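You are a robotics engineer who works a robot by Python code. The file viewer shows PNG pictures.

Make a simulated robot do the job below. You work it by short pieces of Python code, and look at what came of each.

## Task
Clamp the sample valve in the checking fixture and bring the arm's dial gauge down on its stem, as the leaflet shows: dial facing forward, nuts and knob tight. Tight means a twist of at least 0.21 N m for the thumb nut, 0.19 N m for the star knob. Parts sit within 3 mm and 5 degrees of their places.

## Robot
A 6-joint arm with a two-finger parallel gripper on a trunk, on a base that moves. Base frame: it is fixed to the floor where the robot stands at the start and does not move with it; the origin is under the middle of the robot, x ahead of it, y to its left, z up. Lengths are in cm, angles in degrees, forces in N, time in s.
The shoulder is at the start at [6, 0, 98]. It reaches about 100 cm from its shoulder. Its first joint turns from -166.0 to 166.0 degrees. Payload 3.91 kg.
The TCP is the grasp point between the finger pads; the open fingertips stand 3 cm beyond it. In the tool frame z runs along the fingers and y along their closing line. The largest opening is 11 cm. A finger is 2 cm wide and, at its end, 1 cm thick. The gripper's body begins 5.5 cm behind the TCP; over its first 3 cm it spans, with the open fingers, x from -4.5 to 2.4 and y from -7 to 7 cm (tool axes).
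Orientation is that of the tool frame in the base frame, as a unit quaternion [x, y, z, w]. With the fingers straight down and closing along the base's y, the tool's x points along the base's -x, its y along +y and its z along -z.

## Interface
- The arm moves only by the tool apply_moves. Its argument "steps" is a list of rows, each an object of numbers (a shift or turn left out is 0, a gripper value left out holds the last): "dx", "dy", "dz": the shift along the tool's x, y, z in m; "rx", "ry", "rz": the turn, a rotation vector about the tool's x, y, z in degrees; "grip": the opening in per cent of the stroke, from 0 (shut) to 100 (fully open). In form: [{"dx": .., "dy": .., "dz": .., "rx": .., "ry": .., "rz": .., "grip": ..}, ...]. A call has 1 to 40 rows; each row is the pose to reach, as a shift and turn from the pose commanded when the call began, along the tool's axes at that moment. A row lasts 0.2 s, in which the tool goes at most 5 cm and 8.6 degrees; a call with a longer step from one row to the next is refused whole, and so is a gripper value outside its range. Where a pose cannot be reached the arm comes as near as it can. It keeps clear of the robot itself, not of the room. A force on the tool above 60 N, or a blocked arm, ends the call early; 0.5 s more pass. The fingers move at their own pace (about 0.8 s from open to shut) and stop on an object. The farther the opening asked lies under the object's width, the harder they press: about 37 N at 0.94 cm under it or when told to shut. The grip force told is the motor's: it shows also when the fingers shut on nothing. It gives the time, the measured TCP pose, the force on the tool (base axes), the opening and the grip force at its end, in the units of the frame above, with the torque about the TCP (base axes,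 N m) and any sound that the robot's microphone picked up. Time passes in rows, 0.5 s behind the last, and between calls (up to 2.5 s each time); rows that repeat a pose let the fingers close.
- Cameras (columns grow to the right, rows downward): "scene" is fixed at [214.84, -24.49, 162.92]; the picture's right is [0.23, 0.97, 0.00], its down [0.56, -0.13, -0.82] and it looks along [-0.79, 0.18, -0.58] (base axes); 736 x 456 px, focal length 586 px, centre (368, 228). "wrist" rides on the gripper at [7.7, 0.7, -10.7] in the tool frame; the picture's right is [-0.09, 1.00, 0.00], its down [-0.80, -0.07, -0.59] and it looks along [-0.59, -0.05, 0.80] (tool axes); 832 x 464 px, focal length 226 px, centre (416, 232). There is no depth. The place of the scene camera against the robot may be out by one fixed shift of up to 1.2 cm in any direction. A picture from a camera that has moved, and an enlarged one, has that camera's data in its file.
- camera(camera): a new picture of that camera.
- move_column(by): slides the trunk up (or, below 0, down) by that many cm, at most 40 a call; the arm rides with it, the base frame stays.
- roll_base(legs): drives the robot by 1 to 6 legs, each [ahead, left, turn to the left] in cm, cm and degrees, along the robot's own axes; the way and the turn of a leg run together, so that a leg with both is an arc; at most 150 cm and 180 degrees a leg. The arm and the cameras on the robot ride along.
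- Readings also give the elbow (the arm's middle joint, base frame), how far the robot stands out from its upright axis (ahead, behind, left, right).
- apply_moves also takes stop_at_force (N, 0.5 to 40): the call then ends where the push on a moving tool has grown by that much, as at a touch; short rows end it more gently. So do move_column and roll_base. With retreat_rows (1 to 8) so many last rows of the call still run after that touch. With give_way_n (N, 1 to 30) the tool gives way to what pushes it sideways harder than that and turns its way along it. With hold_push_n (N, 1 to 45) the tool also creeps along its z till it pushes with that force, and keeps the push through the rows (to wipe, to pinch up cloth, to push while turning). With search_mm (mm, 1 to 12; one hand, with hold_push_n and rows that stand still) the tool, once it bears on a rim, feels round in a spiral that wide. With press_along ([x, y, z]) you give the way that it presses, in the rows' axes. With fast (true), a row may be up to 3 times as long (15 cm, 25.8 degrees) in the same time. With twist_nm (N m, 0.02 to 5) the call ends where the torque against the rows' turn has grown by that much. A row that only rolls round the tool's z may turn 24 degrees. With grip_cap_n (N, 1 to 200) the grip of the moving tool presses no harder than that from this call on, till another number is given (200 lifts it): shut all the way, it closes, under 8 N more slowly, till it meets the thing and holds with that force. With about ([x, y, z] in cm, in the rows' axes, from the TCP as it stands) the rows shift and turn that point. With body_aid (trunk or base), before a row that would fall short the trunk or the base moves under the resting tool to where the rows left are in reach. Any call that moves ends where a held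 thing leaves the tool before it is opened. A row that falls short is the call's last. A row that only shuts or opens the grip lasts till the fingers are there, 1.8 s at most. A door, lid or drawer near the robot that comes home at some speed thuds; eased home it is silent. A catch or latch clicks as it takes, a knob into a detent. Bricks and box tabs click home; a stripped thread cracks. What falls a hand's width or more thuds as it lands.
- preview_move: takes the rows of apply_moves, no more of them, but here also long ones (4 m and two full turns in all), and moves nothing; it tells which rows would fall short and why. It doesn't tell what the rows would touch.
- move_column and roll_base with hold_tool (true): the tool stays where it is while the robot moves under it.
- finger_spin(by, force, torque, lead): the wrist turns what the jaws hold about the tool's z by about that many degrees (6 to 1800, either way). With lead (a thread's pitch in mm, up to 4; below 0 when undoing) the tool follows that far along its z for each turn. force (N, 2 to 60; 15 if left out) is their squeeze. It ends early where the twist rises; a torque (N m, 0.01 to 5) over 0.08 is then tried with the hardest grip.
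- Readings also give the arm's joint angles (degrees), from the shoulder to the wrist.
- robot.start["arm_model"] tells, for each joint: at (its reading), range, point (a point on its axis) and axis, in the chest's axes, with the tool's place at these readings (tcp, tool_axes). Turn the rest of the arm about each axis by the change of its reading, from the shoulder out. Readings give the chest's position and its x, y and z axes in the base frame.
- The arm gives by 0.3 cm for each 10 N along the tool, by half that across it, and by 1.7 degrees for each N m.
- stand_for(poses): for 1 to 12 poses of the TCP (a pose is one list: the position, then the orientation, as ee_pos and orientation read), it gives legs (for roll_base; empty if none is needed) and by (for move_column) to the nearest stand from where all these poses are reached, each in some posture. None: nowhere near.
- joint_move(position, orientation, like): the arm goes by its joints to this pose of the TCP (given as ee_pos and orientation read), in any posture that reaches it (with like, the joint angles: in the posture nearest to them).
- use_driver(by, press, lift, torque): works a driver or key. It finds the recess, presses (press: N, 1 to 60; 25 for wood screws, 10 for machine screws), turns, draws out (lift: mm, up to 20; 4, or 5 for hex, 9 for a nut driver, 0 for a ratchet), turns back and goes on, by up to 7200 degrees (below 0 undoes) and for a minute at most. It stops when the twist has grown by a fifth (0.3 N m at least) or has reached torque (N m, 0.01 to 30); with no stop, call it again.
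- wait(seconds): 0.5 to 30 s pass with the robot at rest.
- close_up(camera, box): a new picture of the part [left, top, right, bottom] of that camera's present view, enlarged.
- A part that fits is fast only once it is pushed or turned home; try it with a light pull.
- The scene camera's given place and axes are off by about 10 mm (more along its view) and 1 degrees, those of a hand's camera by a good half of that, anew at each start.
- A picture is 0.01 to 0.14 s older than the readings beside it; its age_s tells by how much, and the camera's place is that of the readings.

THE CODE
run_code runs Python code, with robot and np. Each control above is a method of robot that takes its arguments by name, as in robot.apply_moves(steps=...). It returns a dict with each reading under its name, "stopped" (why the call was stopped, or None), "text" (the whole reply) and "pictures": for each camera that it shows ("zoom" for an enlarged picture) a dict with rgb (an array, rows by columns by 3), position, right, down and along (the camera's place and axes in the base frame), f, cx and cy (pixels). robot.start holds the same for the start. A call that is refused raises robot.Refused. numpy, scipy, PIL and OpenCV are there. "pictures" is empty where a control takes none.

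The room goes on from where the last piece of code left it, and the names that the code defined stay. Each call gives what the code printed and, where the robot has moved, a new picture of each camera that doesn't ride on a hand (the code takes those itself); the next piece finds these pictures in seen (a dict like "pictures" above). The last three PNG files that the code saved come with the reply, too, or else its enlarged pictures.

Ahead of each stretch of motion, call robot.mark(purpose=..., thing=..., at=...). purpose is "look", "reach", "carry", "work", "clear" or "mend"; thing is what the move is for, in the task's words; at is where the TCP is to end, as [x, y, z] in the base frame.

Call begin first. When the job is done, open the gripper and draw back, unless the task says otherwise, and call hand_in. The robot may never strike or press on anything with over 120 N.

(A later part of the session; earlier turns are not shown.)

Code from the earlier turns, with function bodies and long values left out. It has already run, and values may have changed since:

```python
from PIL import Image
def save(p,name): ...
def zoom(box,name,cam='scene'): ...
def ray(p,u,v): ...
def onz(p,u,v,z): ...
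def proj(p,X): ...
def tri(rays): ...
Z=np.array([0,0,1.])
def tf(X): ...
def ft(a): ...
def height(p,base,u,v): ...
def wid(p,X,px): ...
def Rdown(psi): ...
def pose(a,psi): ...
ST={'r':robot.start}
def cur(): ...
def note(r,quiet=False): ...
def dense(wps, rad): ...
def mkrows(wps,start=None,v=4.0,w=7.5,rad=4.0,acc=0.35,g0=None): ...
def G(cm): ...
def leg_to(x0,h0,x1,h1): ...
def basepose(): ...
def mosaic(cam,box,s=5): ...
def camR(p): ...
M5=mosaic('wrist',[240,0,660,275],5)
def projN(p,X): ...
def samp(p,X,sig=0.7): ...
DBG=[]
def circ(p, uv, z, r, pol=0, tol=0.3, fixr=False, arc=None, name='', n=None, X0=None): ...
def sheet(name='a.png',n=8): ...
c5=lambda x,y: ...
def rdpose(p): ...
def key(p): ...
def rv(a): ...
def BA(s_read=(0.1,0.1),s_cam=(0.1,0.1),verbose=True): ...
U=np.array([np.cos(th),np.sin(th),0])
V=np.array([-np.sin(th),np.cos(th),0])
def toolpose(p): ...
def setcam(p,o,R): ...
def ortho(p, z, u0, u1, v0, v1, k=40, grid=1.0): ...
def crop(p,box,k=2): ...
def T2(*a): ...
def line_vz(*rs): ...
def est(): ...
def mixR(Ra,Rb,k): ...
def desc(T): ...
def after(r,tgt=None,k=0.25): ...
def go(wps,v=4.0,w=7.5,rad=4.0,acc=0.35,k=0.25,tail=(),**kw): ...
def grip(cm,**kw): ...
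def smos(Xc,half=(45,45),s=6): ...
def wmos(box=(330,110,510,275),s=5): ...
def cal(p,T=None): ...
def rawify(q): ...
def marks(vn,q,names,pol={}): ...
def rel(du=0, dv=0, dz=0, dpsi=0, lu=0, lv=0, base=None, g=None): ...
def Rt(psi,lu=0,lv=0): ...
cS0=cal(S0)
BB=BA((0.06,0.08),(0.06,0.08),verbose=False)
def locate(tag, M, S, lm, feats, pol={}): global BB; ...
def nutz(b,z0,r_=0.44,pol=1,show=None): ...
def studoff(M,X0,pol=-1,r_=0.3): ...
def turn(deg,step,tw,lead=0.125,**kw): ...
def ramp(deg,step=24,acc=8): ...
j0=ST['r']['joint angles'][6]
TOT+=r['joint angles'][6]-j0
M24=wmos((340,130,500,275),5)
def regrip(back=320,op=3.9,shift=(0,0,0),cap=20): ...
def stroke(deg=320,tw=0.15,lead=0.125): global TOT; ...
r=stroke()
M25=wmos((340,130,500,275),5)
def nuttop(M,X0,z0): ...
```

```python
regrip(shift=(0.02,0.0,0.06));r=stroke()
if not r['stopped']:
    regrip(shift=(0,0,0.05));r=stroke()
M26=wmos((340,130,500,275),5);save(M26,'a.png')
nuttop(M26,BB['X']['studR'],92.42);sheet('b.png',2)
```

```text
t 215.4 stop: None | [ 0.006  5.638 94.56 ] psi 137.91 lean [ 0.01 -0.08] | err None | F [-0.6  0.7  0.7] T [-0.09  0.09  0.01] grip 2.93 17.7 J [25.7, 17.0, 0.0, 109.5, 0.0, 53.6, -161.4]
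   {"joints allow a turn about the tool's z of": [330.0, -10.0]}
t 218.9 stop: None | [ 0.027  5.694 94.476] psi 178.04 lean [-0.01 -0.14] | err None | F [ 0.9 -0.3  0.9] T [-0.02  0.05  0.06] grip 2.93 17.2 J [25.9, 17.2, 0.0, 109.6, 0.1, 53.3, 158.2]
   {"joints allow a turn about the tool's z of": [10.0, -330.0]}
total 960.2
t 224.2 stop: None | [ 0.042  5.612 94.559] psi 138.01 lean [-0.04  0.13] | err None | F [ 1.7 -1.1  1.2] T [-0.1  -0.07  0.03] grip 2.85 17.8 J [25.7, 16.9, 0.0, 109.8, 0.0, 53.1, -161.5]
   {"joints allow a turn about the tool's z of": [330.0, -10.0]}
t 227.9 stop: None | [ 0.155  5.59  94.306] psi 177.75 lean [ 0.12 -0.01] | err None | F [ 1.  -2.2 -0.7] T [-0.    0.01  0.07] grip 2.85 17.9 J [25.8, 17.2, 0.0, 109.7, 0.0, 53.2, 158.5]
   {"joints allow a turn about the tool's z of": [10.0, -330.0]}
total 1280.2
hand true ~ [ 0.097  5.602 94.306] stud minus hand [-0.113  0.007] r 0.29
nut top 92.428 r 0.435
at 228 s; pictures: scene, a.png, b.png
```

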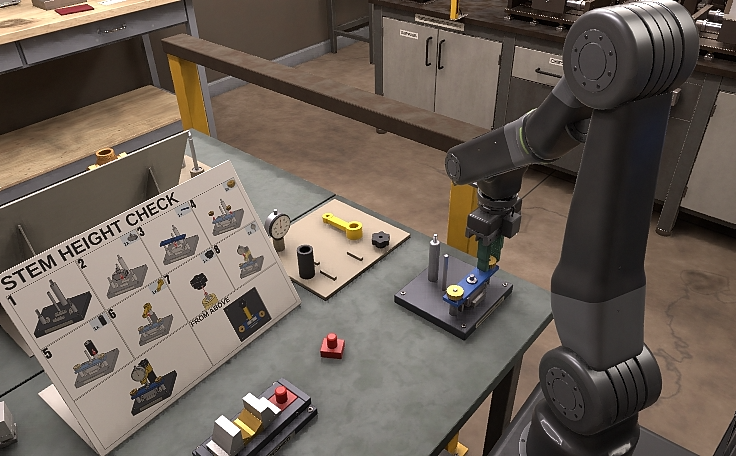

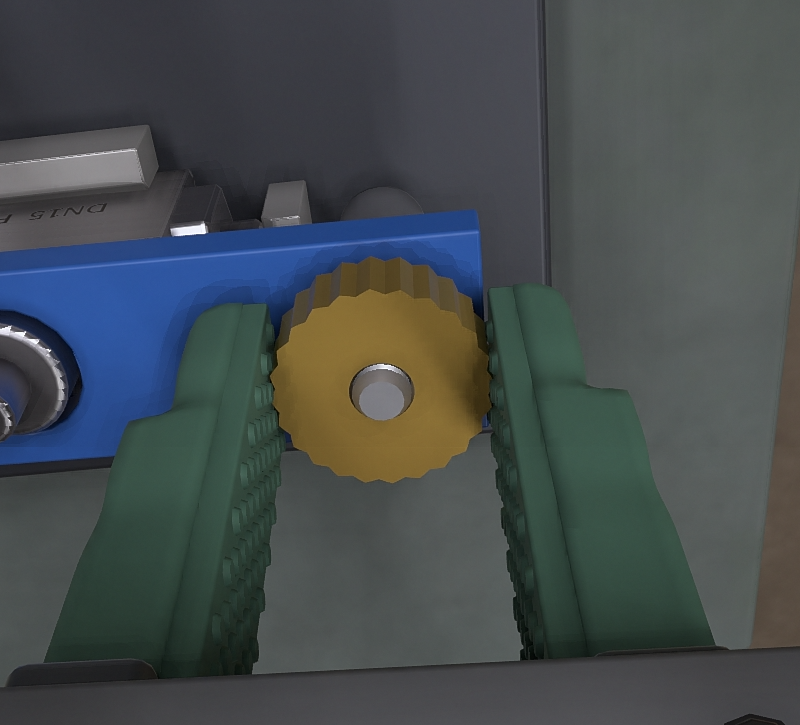

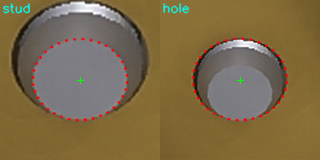

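```python
regrip(back=300,shift=(-0.08,0.0,0.1))
an=list(np.cumsum([8,16,23,23,23,20,14,10]));an+=list(an[-1]+5.0*np.arange(1,32))
j0=ST['r']['joint angles'][6]
r=after(robot.apply_moves(steps=[{'rz':float(a),'dz':float(a/360*0.00125)} for a in an],twist_nm=0.3));print('turned',r['joint angles'][6]-j0,r['wrist_torque'])
```

```text
t 233.1 stop: None | [-0.004  5.704 94.455] psi 117.96 lean [-0.11 -0.19] | err None | F [-1.5  1.2  0.9] T [ 0.03  0.02 -0.03] grip 2.85 18.0 J [25.9, 17.2, 0.0, 109.5, 0.2, 53.4, -141.8]
   {"joints allow a turn about the tool's z of": [310.0, -30.0]}
t 240.4 stop: stopped in row 27: the torque grew by the amount asked; the commanded pose is now the measured one | [-0.017  5.549 94.471] psi -109.87 lean [ 0.1  -0.15] | err None | F [ 1.4 -2.4  0.7] T [-0.03  0.02 -0.14] grip 2.89 18.8 J [25.7, 17.3, 0.0, 109.5, 0.1, 53.4, 86.3]
   {"joints allow a turn about the tool's z of": [80.0, -250.0], 'stopped in row 27': 'the torque grew by the amount asked; the commanded pose is now the measured one'}
turned 228.10000000000002 [-0.04, 0.0, -0.14]
at 240 s; pictures: scene
```

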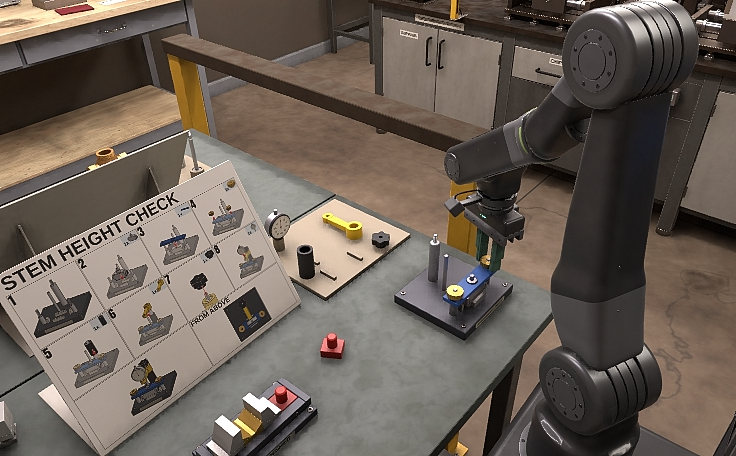

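```python
j0=ST['r']['joint angles'][6]
r=after(robot.apply_moves(steps=[{'rz':1.1},{'rz':2.2}]));print(r['joint angles'][6]-j0,r['wrist_torque'])
print('leaflet',tf(onz(cS0,300,303,85.0)),tf(BB['X']['spacer']))
A_=onz(cS0,300,303,85.0);o,d=ray(cS0,229,160);print(tf(o+d*((A_-o)@V)/(d@V)))
cM5=cal(M5);print('edge from wrist',tf(onz(cM5,1388*1.5,149*1.5,85.0)),tf(onz(cM5,1150*1.5,726*1.5,85.0)))
```

```text
t 241.1 stop: None | [-0.014  5.567 94.449] psi -111.40 lean [ 0.15 -0.15] | err None | F [ 1.5 -1.6 -0.1] T [-0.    0.05  0.29] grip 2.89 18.6 J [25.8, 17.3, 0.0, 109.5, 0.1, 53.5, 87.7]
   {"joints allow a turn about the tool's z of": [80.0, -260.0]}
1.4000000000000057 [-0.03, 0.04, 0.29]
leaflet [-25.206 -20.174  85.   ] [-29.461 -13.94   92.236]
[-40.494 -20.174 110.859]
edge from wrist [-24.961 -20.001  85.   ] [-43.981 -20.856  85.   ]
at 241 s; pictures: scene
```

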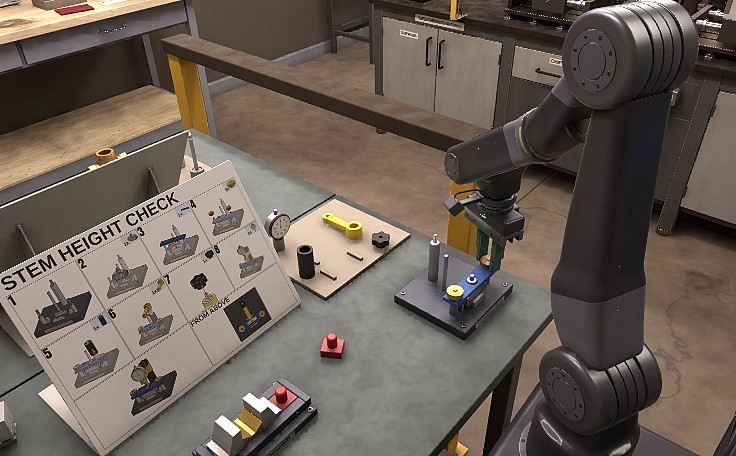

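```python
robot.mark(purpose='clear',thing='thumb nut',at=[float(x) for x in ft((0,5.6,102))])
grip(4.6,grip_cap_n=200);ST['cmd']=est()
SP_=BB['X']['spacer'].copy()
robot.mark(purpose='reach',thing='spacer',at=[float(x) for x in SP_+Z*0.8])
p0,R0=ST['cmd']
go([(p0+Z*4,R0,None),(ft((-0.7,5.1,103.5)),Rt(-108),None),(SP_+Z*11,Rt(-90),None),(SP_+Z*4.3,Rt(-90),None)],rad=[1,3,5],v=4,acc=0.25,k=0.6)
M27=wmos((320,60,520,275),4);save(M27,'a.png')
S27=smos(ft((0,0,92)),(50,45));save(crop(S27,(0,0,600,540),2),'b.png')
q=proj(M27,SP_)
for tl in(0.2,0.08): q,c,rr=circ(M27,q,SP_[2],1.6,0,tol=tl,name='sp')
print(tf(c),rr,'minus hand',tf(c)-tf(M27['T'][0]));sheet('c.png',2)
```

```text
t 242.7 stop: None | [-0.146  5.498 94.403] psi -111.92 lean [ 0.22 -0.2 ] | err [-0.132 -0.069 -0.046] | F [ 0.1  0.4 -0.9] T [ 0.01 -0.01 -0.03] grip 4.54 0.1 J [25.7, 17.4, 0.0, 109.3, 0.1, 53.5, 88.4]
   {'mean force': [0.64, 0.13, -0.7], "joints allow a turn about the tool's z of": [80.0, -260.0]}
t 246.8 stop: None | [-29.546 -13.859  96.628] psi -90.03 lean [0.11 0.34] | err [-0.085  0.08   0.091] | F [-0.1 -0.   0.7] T [ 0.05 -0.02  0.02] grip 4.54 0.0 J [-4.4, 41.8, 0.0, 66.9, -0.3, 71.4, 96.6]
   {"joints allow a turn about the tool's z of": [70.0, -260.0]}
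[-29.379 -13.842  92.236] 1.5852406856516847 minus hand [ 0.166  0.017 -4.391]
at 247 s; pictures: scene, a.png, b.png, c.png
```

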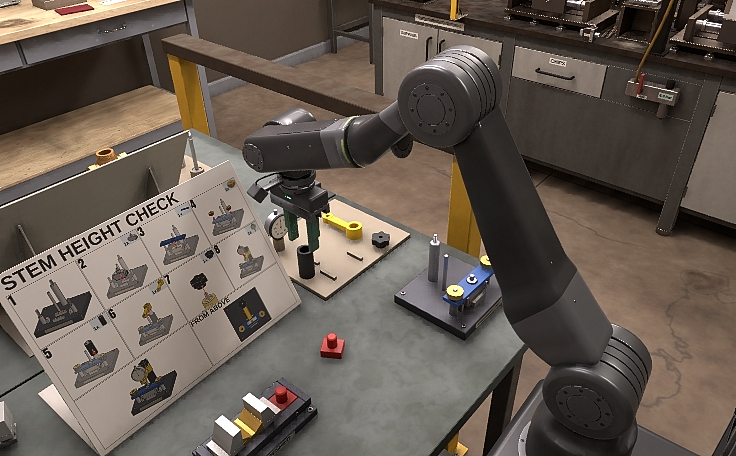

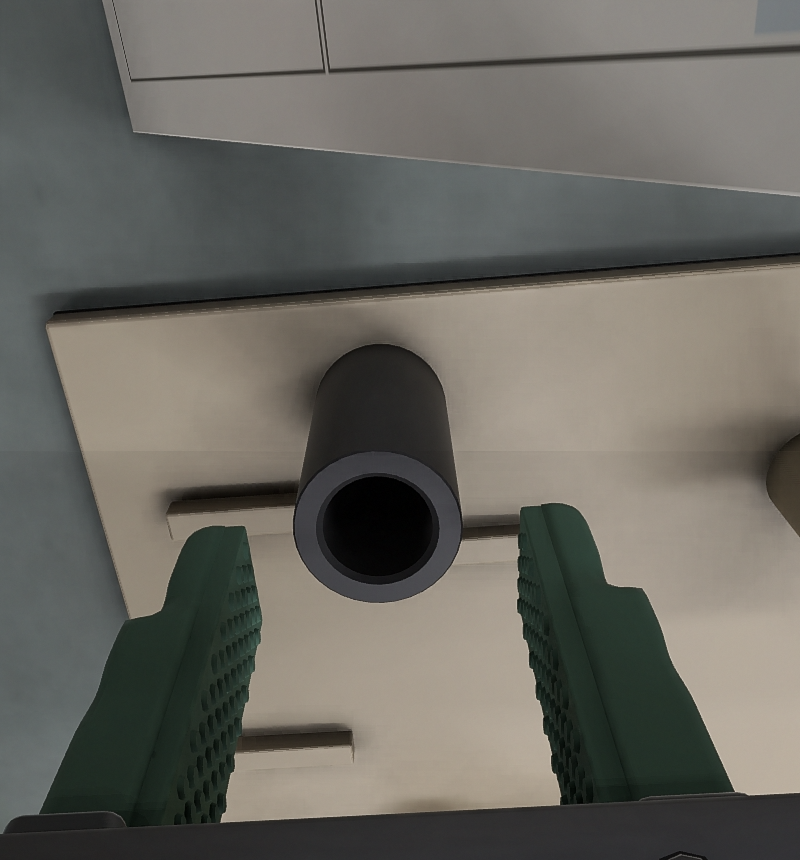

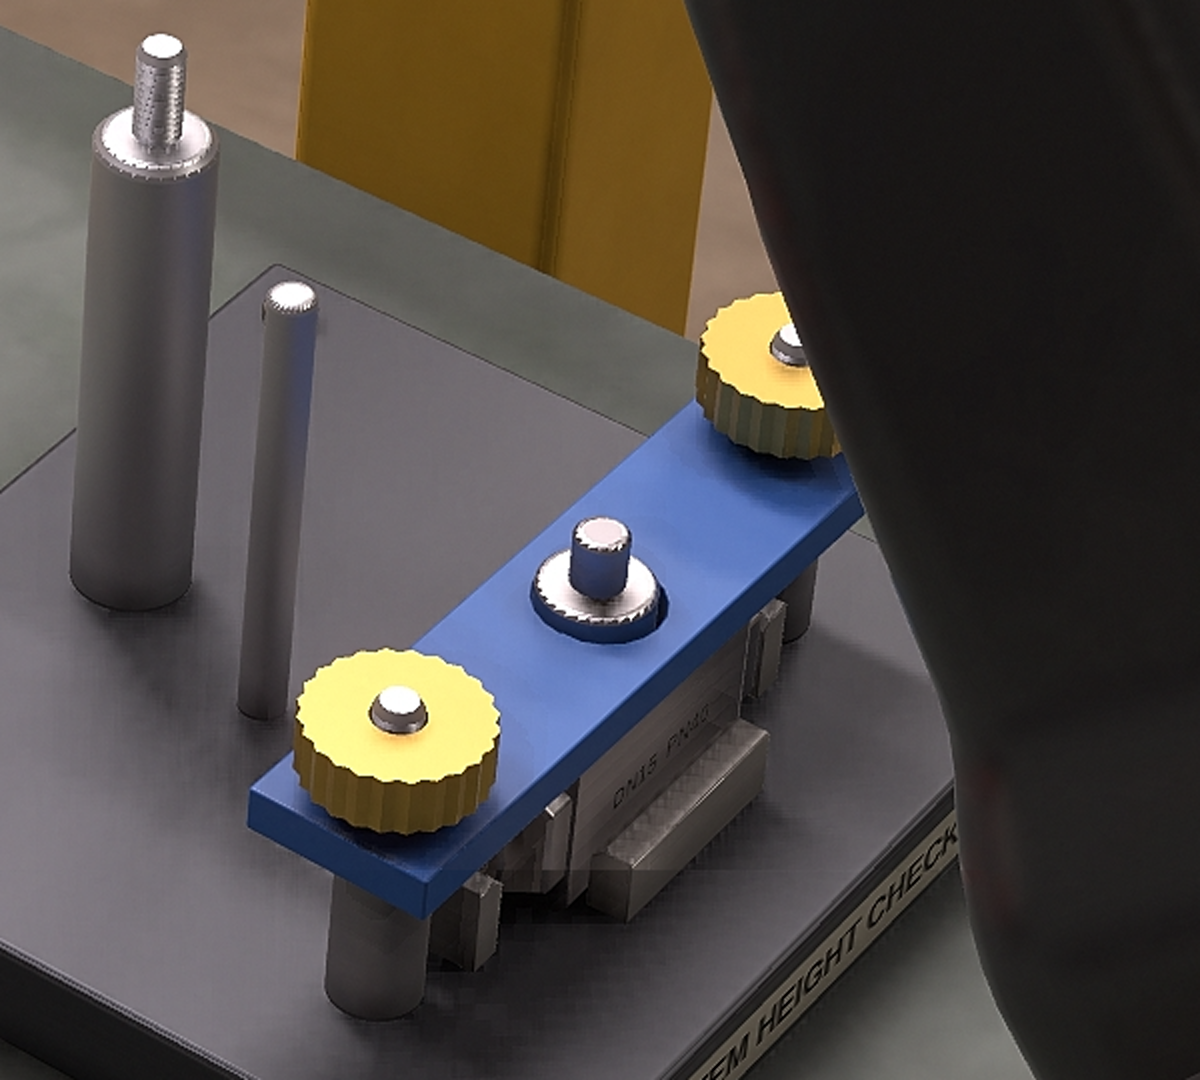

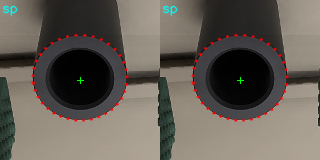

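```python
SW27=smos(ft((-29.5,-17,112)),(70,50),5);save(SW27,'c.png')
go([rel(0.12,0.03,-1.0,0,-0.08,-0.25),rel(0.12,0.03,-3.55,0,-0.08,-0.25)],rad=0.5,v=1.5,tail=[G(2.0)])
M28=wmos((340,130,500,275),5);save(M28,'a.png')
q=proj(M28,SP_)
for tl in(0.2,0.08): q,c,rr=circ(M28,q,SP_[2],1.6,0,tol=tl,name='sp')
t,R=M28['T'];print('in tool',R.T@(c-t),rr);DBG.clear()
```

```text
t 248.6 stop: None | [-29.368 -13.953  92.916] psi -90.06 lean [-0.26 -0.03] | err [ 0.023 -0.091 -0.125] | F [-0.9  0.9 -0.4] T [ 0.01  0.02 -0.01] grip 3.09 36.3 J [-4.3, 43.7, 0.0, 69.9, 0.0, 66.2, 96.5]
   {"joints allow a turn about the tool's z of": [70.0, -260.0]}
in tool [ 0.029 -0.004  0.68 ] 1.568535881312476
at 249 s; pictures: scene, c.png, a.png
```

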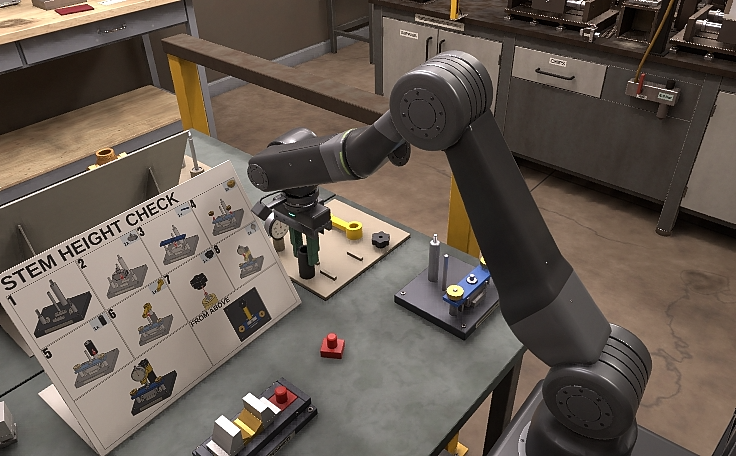

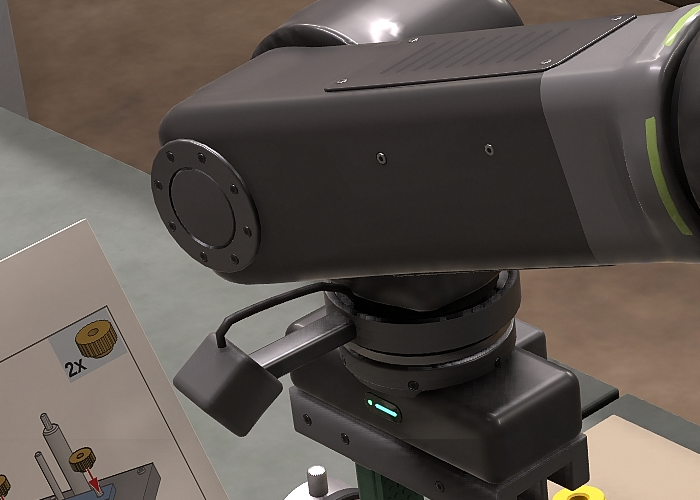

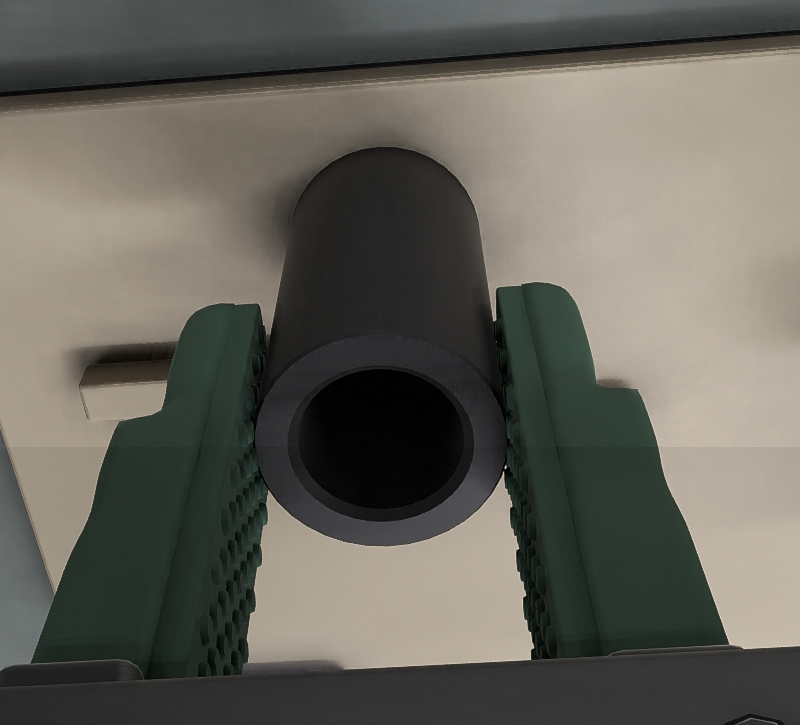

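```python
CO_=BB['X']['col']*np.array([1,1,0]);print(tf(CO_))
robot.mark(purpose='carry',thing='spacer',at=[float(x) for x in CO_+Z*93.9])
p0,R0=ST['cmd']
go([(p0+Z*6+U*0.3,R0,None),(ft((-25,-11,107.5)),Rt(-70),None),(CO_+Z*108,Rt(0),None),(CO_+Z*103.4,Rt(0),None)],rad=[3,5,2.5],v=3.6,w=8,acc=0.25,k=0.4)
M29=wmos((300,40,530,275),4);save(M29,'a.png')
S29=smos(ft((-7,0,98)),(55,65));save(S29,'b.png')
```

```text
[-8.552  0.012  0.   ]
t 252.6 stop: None | [ -8.325   0.205 103.279] psi -0.21 lean [-0.06 -0.19] | err [ 0.227  0.193 -0.121] | F [ 0.3 -0.4 -0.2] T [-0.    0.01  0.01] grip 3.09 36.4 J [13.7, 15.3, 0.0, 94.5, 0.2, 70.1, -11.4]
   {"joints allow a turn about the tool's z of": [180.0, -160.0]}
at 253 s; pictures: scene, a.png, b.png
```

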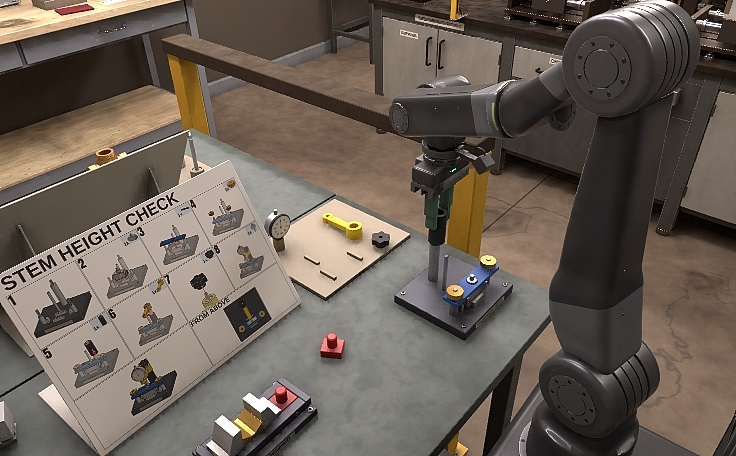

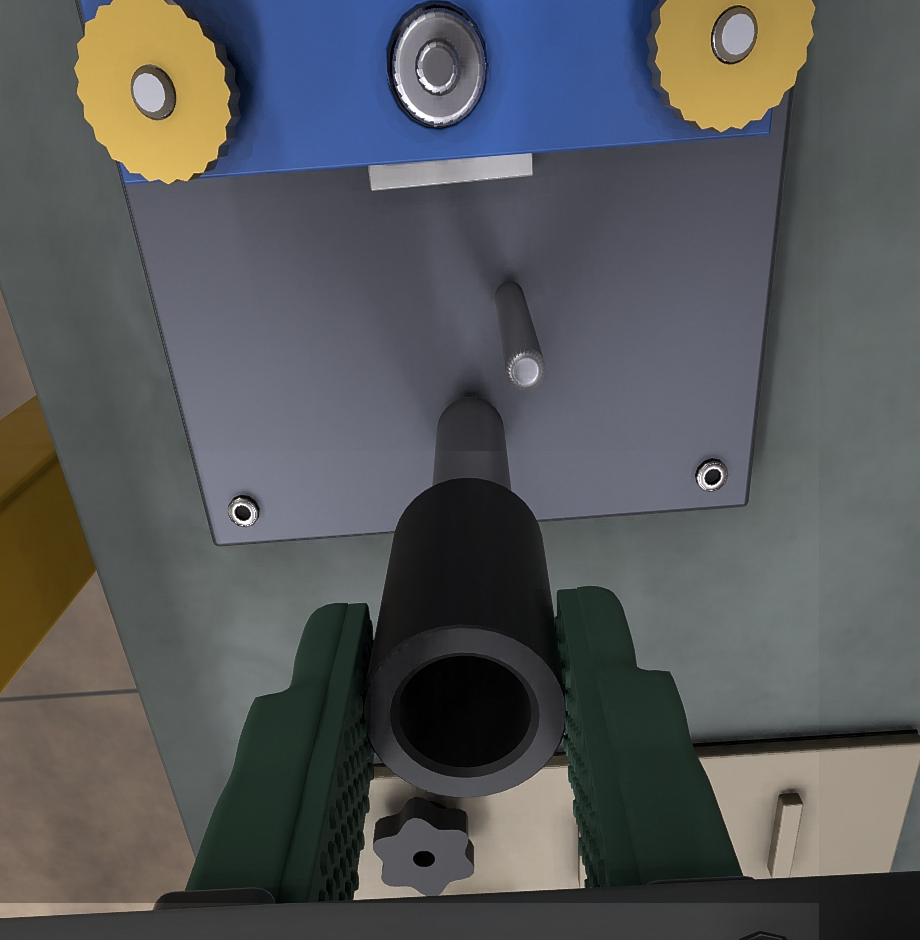

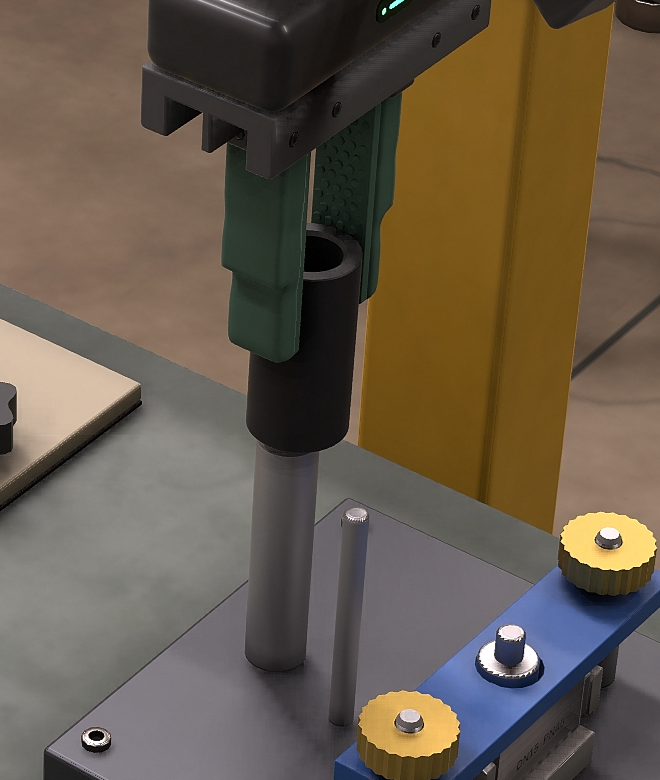

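```python
print(desc(est()),robot.camera(camera='wrist').get('time_s'))
marks('M29',M29,['studL','studR','sBL','sBR'])
BB=BA((0.06,0.08),(0.06,0.08),verbose=False)
M29=cal(M29);S29=cal(S29);t,R=M29['T'];print(desc((t,R)))
zt=t[2]-0.66;zb=zt-6.42
q=proj(M29,t+R@np.array([0,0,0.66]))
for tl in(0.15,0.06): q,c,rr=circ(M29,q,zt,1.57,0,tol=tl,name='top')
print('top',tf(c),rr)
q=proj(M29,t+R@np.array([0,0,7.08]))
for tl in(0.15,0.06): q,c,rr=circ(M29,q,zb,1.58,1,tol=tl,name='bot',arc=[(-75,75)],fixr=True)
print('bottom wrist',tf(c));qb=q
q=proj(S29,c)
for tl in(0.15,0.06): q,c,rr=circ(S29,q,zb,1.58,1,tol=tl,name='bot',arc=[(-135,30)],fixr=True)
print('bottom scene',tf(c),'tri',T2(M29,tuple(qb),S29,tuple(q)),'col',tf(BB['X']['col']))
sheet('a.png',5)
Image.fromarray(ortho(M29,90.87,-4,2,-9,9,k=60)).save('b.png')
```

```text
[ -8.325   0.205 103.279] psi -0.21 lean [-0.06 -0.19] None
studL off [-0.013  0.054] r 0.297
studR off [-0.008  0.046] r 0.298
sBL off [-0.007  0.071] r 0.244
sBR off [-0.012  0.057] r 0.243
cost 57.93833306169917 he [ 0.03  -0.074 -0.458  0.221  0.045 -0.806] +- [0.022 0.013 0.102 0.037 0.045 0.046] 
 scene [ 0.218  0.821 -1.419 -0.975  0.355 -0.372] fg [-0.043  0.063  0.007] fs [ 0. -0.]
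[ -8.318   0.163 103.287] psi -0.19 lean [-0.05 -0.22]
top [ -8.29    0.165 102.627] 1.5619872853527397
bottom wrist [-8.288  0.108 96.207]
bottom scene [-8.32   0.178 96.207] tri (array([-8.267,  0.105, 96.271]), 0.006) col [-8.552  0.018 97.48 ]
at 253 s; pictures: a.png, b.png
```

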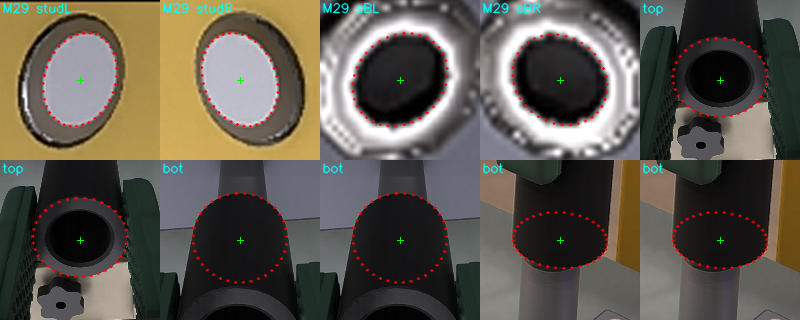

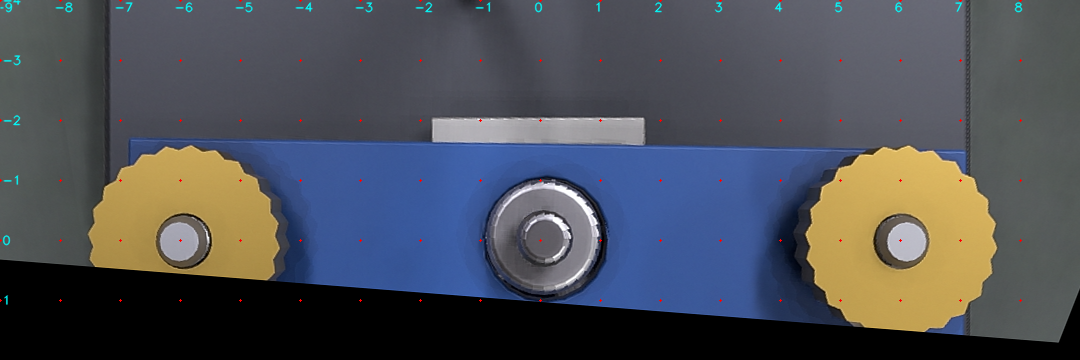

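```python
r=go([rel(-0.21,-0.1,-0.1,0,0,0.3),rel(-0.21,-0.1,-9.75,0,0,0.3)],v=0.5,rad=0.1,acc=0.3,stop_at_force=10)
S30=smos(ft((-7,0,94)),(55,60));save(S30,'b.png')
```

```text
t 258.0 stop: stopped in row 23: the force on the tool changed by as much as was asked; the commanded pose now lies on the row's line, as far along as the tool got | [-8.637 -0.022 93.956] psi -0.23 lean [0.08 0.4 ] | err [ 0.034 -0.01   0.354] | F [ 1.6 -1.   1.3] T [-0.06 -0.01  0.01] grip 3.09 36.9 J [13.1, 23.4, 0.0, 102.1, -0.5, 54.5, -10.4]
   {"joints allow a turn about the tool's z of": [180.0, -160.0], 'stopped in row 23': "the force on the tool changed by as much as was asked; the commanded pose now lies on the row's line, as far along as the tool got"}
at 258 s; pictures: scene, b.png
```

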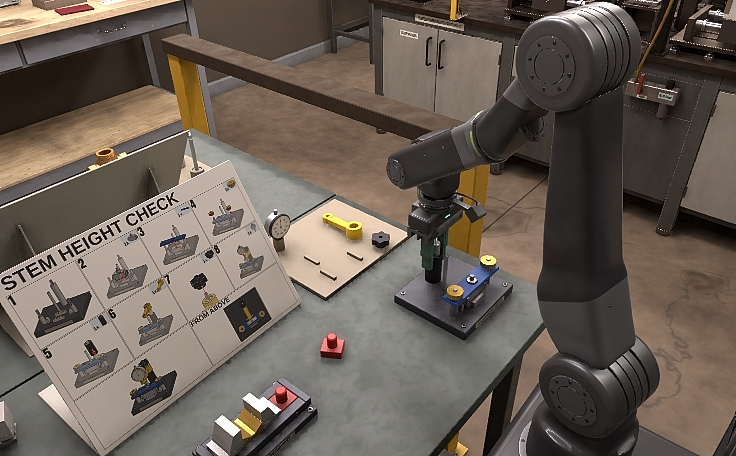

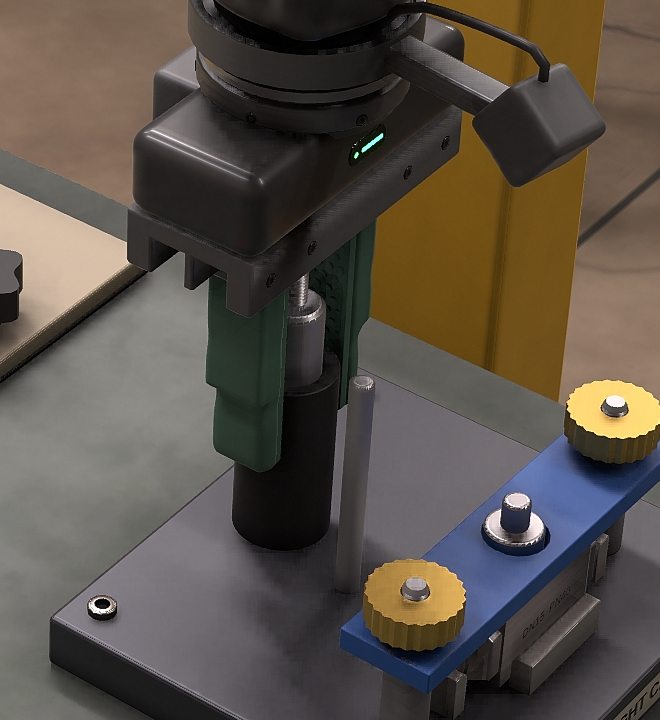

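```python
SA=smos(ft((-35,2,87.5)),(32,26));sa=crop(SA,(0,0,384,312),3);save(sa,'a.png')
cM5=cal(M5);ma=crop(cM5,(780,520,1040,1090),2);save(ma,'b.png')
```

```text
at 258 s; pictures: a.png, b.png
```

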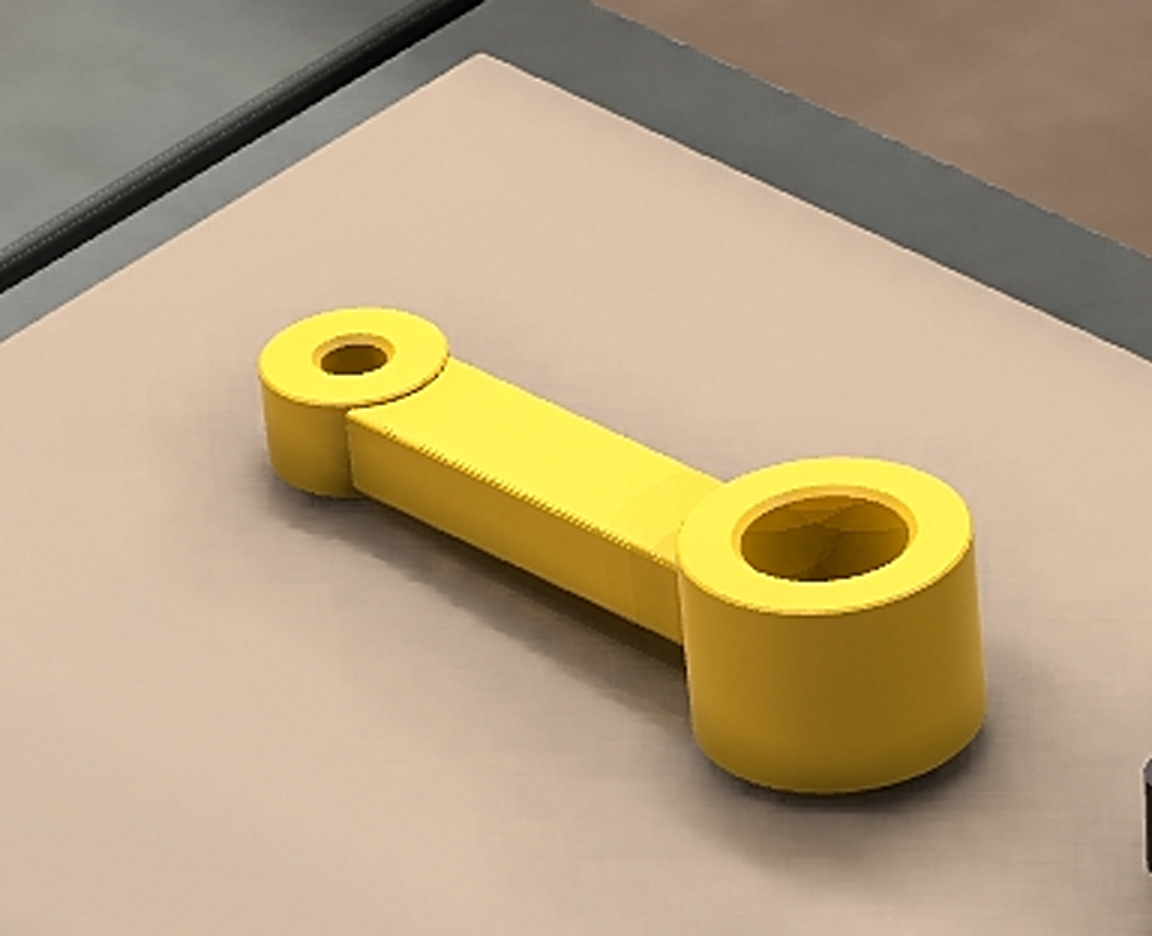

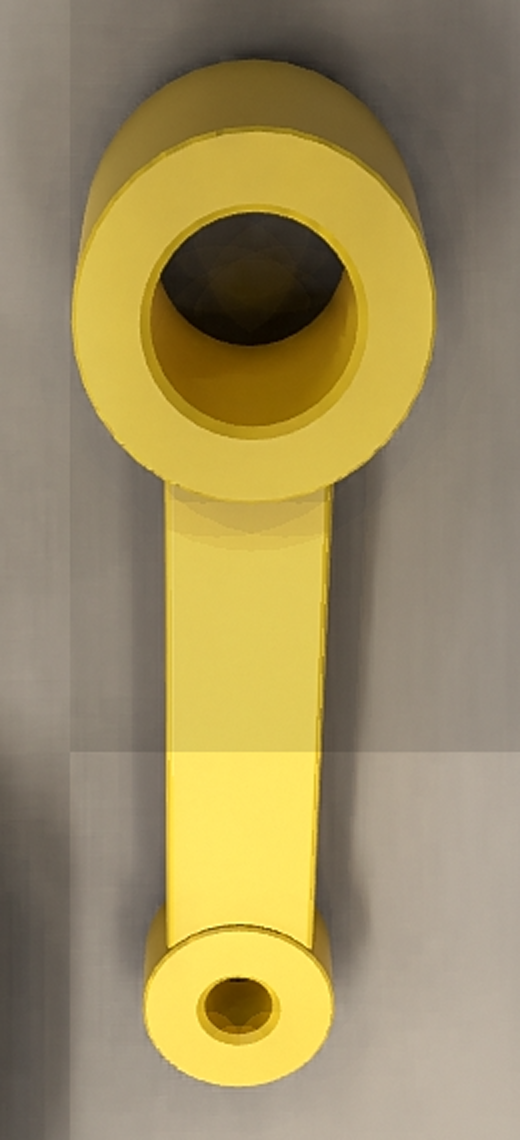

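```python
def line2(pa,a0,a1,pb,b0,b1):
    o,d0=ray(pb,*b0);_,d1=ray(pb,*b1);n=np.cross(d0,d1);out=[]
    for a in(a0,a1):
        oa,da=ray(pa,*a);out.append(oa+da*((o-oa)@n)/(da@n))
    return out
e0,e1=line2(sa,(351,416),(677,567),ma,(312,940),(331,490));d=tf(e1)-tf(e0)
print(tf(e0),tf(e1),'pitch',np.degrees(np.arctan2(d[2],np.hypot(*d[:2]))),'yaw',np.degrees(np.arctan2(d[1],d[0])))
for pit in (3.5,4.5,5.5):
    nA=rv(-pit*(V*np.cos(np.radians(3.3))+U*np.sin(np.radians(3.3))))@Z
    res_={}
    for n,X0,r_ in(('hub',BB['X']['hub'],1.79),('eye',BB['X']['eye'],1.09)):
        qs=[]
        for p in(SA,cM5):
            c=X0
            for tl in(0.1,0.05): q,c,rr=circ(p,None,None,r_,0,tol=tl,n=nA,X0=c,name=n)
            DBG.pop(-2);qs.append(tuple(q));print(n,'r %.3f'%rr,end=' ')
        res_[n],e=T2(SA,qs[0],cM5,qs[1])
    d=res_['hub']-res_['eye'];print('\n',pit,res_,'len',np.sqrt(d@d-(d@[nA@U,nA@V,nA[2]])**2),'dh',d@[nA@U,nA@V,nA[2]],'yaw',np.degrees(np.arctan2(d[1],d[0])))
sheet('a.png',4)
zt=tf(e0)[2];print('beam width',tf(onz(ma,167,940,zt)),tf(onz(ma,314,940,zt)))
```

```text
[-38.549   1.491  87.263] [-32.707   1.164  87.74 ] pitch 4.669114433821612 yaw -3.2037189537380804
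hub r 1.768 hub r 1.772 eye r 1.169 eye r 1.165 
 3.5 {'hub': array([-31.003,   1.96 ,  88.535]), 'eye': array([-39.44 ,   2.438,  87.279])} len 8.511469408737296 dh 0.7375847391173611 yaw -3.247541422557235
hub r 1.782 hub r 1.776 eye r 1.176 eye r 1.170 
 4.5 {'hub': array([-31.003,   1.961,  88.533]), 'eye': array([-39.434,   2.442,  87.275])} len 8.518167990498036 dh 0.5911785533238992 yaw -3.269392698076789
hub r 1.788 hub r 1.781 eye r 1.185 eye r 1.182 
 5.5 {'hub': array([-30.997,   1.966,  88.525]), 'eye': array([-39.439,   2.443,  87.283])} len 8.535693612968606 dh 0.4263979725908112 yaw -3.2345684161465327
beam width [-38.424   3.27   87.263] [-38.513   1.464  87.263]
at 258 s; pictures: a.png
```

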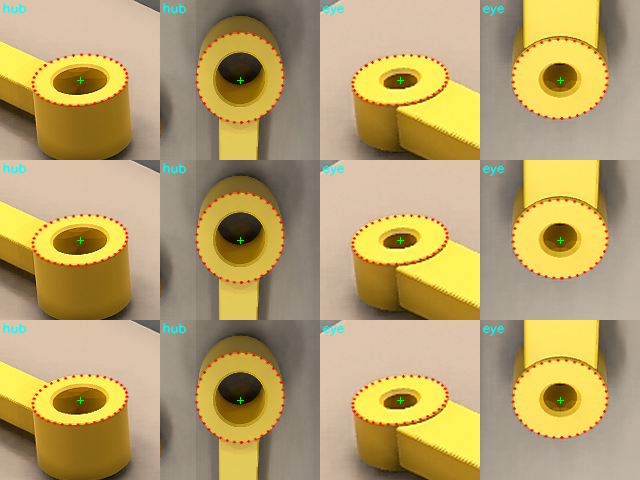

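```python
robot.mark(purpose='clear',thing='spacer',at=[float(x) for x in CO_+Z*103])
grip(4.8);ST['cmd']=est()
ax=V*np.cos(np.radians(3.25))+U*np.sin(np.radians(3.25));nA=rv(-4.4*ax)@Z
RA=rv(-4.4*ax)@Rdown(-165);HUB=ft((-31.0,1.96,88.55));PA=HUB+0.9*nA
robot.mark(purpose='reach',thing='arm',at=[float(x) for x in PA])
p0,R0=ST['cmd']
go([(p0+Z*6.5,R0,None),(ft((-9,0,103.5)),Rt(-15),None),(ft((-29,1.8,102)),Rt(-135,2),None),(PA+7*nA,RA,None),(PA+3.6*nA,RA,None)],rad=[1,2,4,3],v=4,w=8.3,acc=0.3,k=0.6)
M31=wmos((320,20,520,275),4);save(M31,'a.png')
t,R=M31['T'];out={}
for n,X0,r_ in(('hub',HUB,1.78),('eye',ft((-39.434,2.442,87.275)),1.18)):
    c=X0
    for tl in(0.15,0.06): q,c,rr=circ(M31,None,None,r_,0,tol=tl,n=nA,X0=c,name=n)
    out[n]=c;print(n,tf(c),'r %.3f'%rr,'in tool',R.T@(c-t))
sheet('b.png',4)
```

```text
t 258.5 stop: None | [-8.658 -0.011 93.954] psi -0.22 lean [0.05 0.4 ] | err [-0.02   0.011 -0.002] | F [ 0.3 -0.7  0.1] T [-0.03  0.02  0.01] grip 4.78 0.1 J [13.1, 23.5, 0.0, 102.1, -0.5, 54.4, -10.4]
   {'mean force': [0.73, 0.22, 0.69], "joints allow a turn about the tool's z of": [180.0, -160.0]}
t 264.1 stop: None | [-31.311   1.941  92.932] psi -164.54 lean [ 4.46 -0.47] | err [ 0.034 -0.039 -0.105] | F [1.5 0.7 0.3] T [-0.01  0.01 -0.04] grip 4.78 0.1 J [10.9, 50.5, 0.0, 57.2, -0.3, 76.7, 156.0]
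   {"joints allow a turn about the tool's z of": [10.0, -320.0]}
hub [-30.906   1.94   88.557] r 1.791 in tool [-0.07   0.018  4.393]
eye [-39.331   2.433  87.283] r 1.180 in tool [7.991 2.757 5.003]
at 264 s; pictures: scene, a.png, b.png
```

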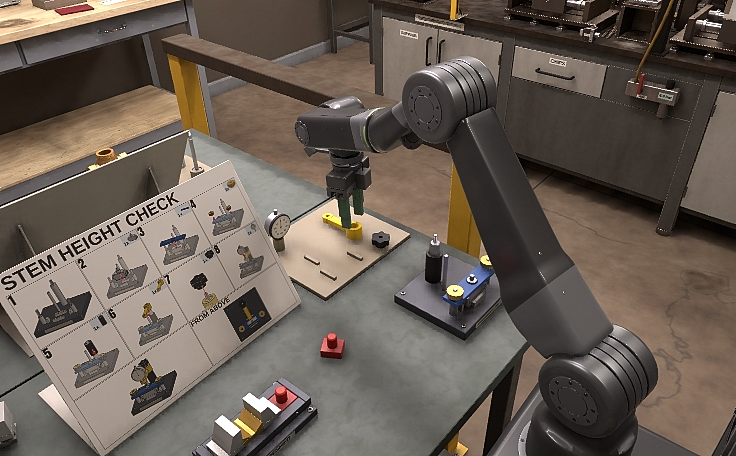

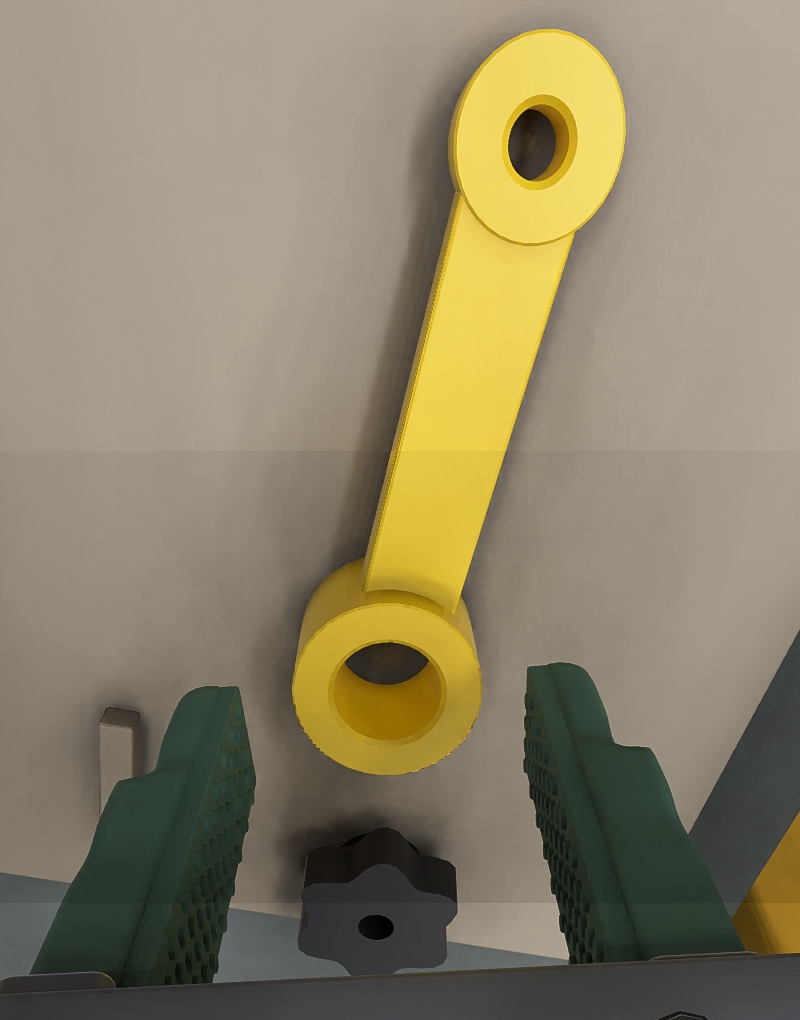

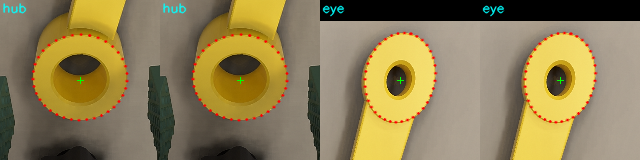

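```python
p0,R0=ST['cmd']
go([(p0+R0@np.array([-0.05,0.02,3.45]),R0,None)],v=1.5,tail=[G(2.4)])
M32=wmos((320,0,540,275),4);save(M32,'a.png')
t,R=M32['T']
for n,X0,r_ in(('hub',t+R@np.array([0,0,0.9]),1.78),('eye',t+R@np.array([8.06,2.74,1.5]),1.18)):
    c=X0
    for tl in(0.15,0.06): q,c,rr=circ(M32,None,None,r_,0,tol=tl,n=nA,X0=c,name=n)
    out[n]=c;print(n,tf(c),'r %.3f'%rr,'in tool',R.T@(c-t))
sheet('b.png',4)
```

```text
t 266.2 stop: None | [-31.069   2.001  89.63 ] psi -164.52 lean [ 4.46 -0.43] | err [-0.054  0.035  0.092] | F [-0.3  0.8 -0.3] T [-0.02  0.01  0.03] grip 3.49 36.9 J [11.0, 52.4, 0.0, 59.5, -0.3, 72.6, 155.9]
   {"joints allow a turn about the tool's z of": [10.0, -320.0]}
hub [-31.098   1.976  88.725] r 1.765 in tool [0.101 0.009 0.9  ]
eye [-39.42    2.382  87.469] r 1.169 in tool [8.083 2.64  1.5  ]
at 266 s; pictures: scene, a.png, b.png
```

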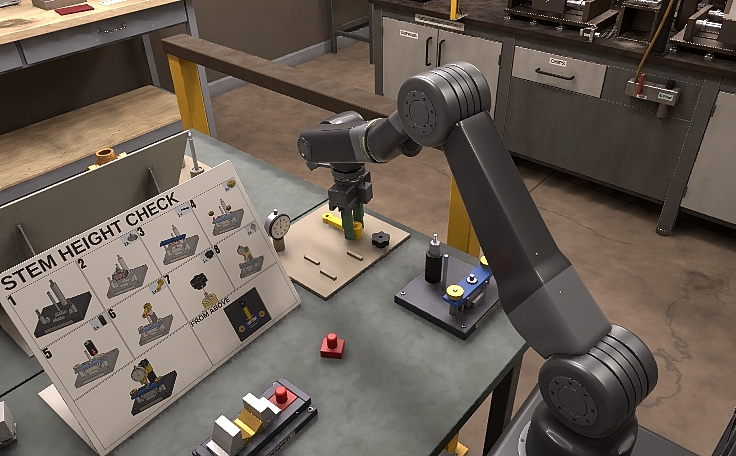

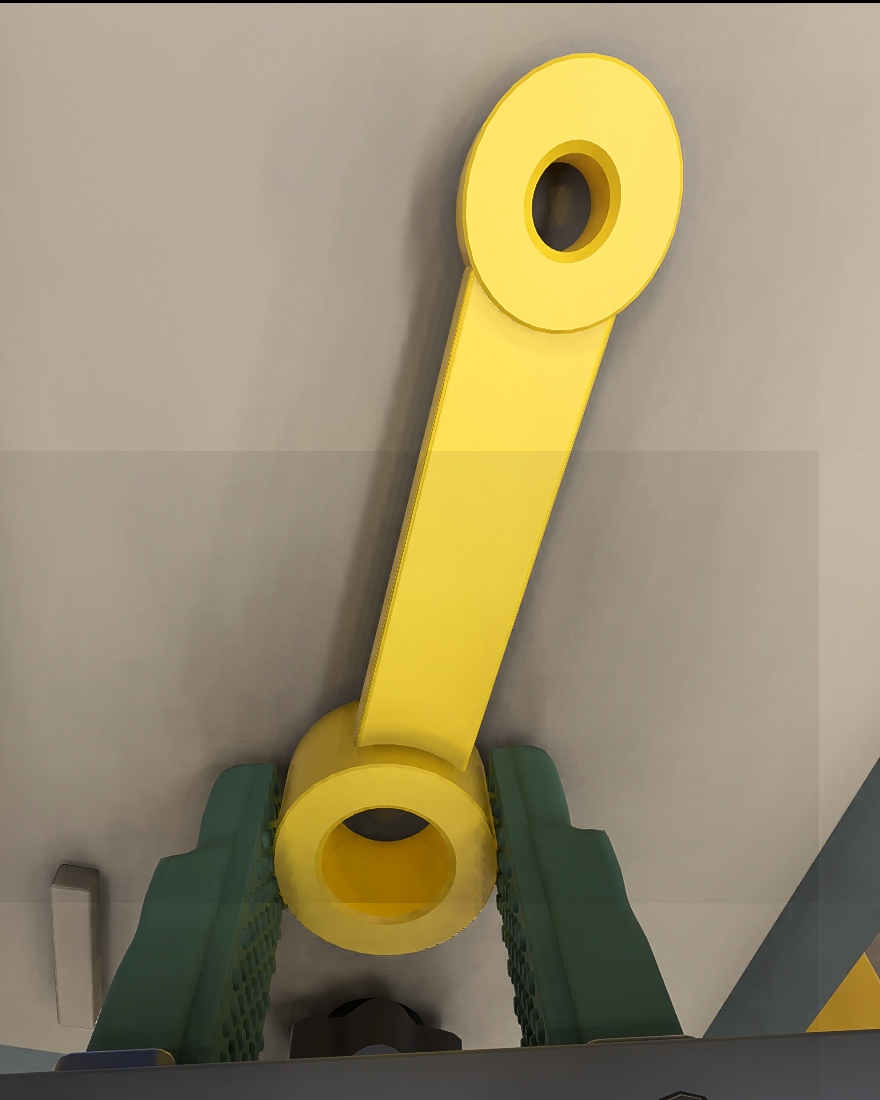

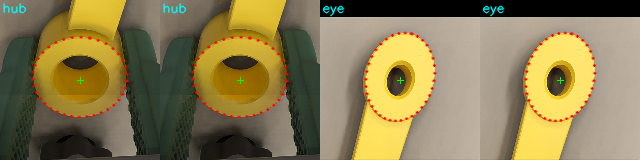

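```python
CO_=BB['X']['col']*np.array([1,1,0])
robot.mark(purpose='carry',thing='arm',at=[float(x) for x in CO_+Z*96.9])
p0,R0=ST['cmd']
go([(p0+Z*6,R0,None),(ft((-29,1.8,103.5)),Rt(-125,1),None),(ft((-19,1,104.5)),Rt(-50),None),(CO_+Z*104.5,Rt(14),None),(CO_+Z*100,Rt(20.7),None)],rad=[3,4,4,2.2],v=3.4,w=8.2,acc=0.25,k=0.4)
M33=wmos((300,0,560,275),4);save(M33,'a.png')
S33=smos(ft((-4,0,96)),(55,55));save(S33,'b.png')
```

```text
t 272.2 stop: None | [-8.495 -0.055 99.941] psi 20.51 lean [-0.09 -0.15] | err [ 0.057 -0.072 -0.059] | F [ 0.3 -0.1 -1.2] T [-0.01  0.02 -0.01] grip 3.49 37.5 J [13.3, 17.8, 0.0, 97.7, 0.2, 64.4, -31.8]
   {"joints allow a turn about the tool's z of": [200.0, -140.0]}
at 272 s; pictures: scene, a.png, b.png
```

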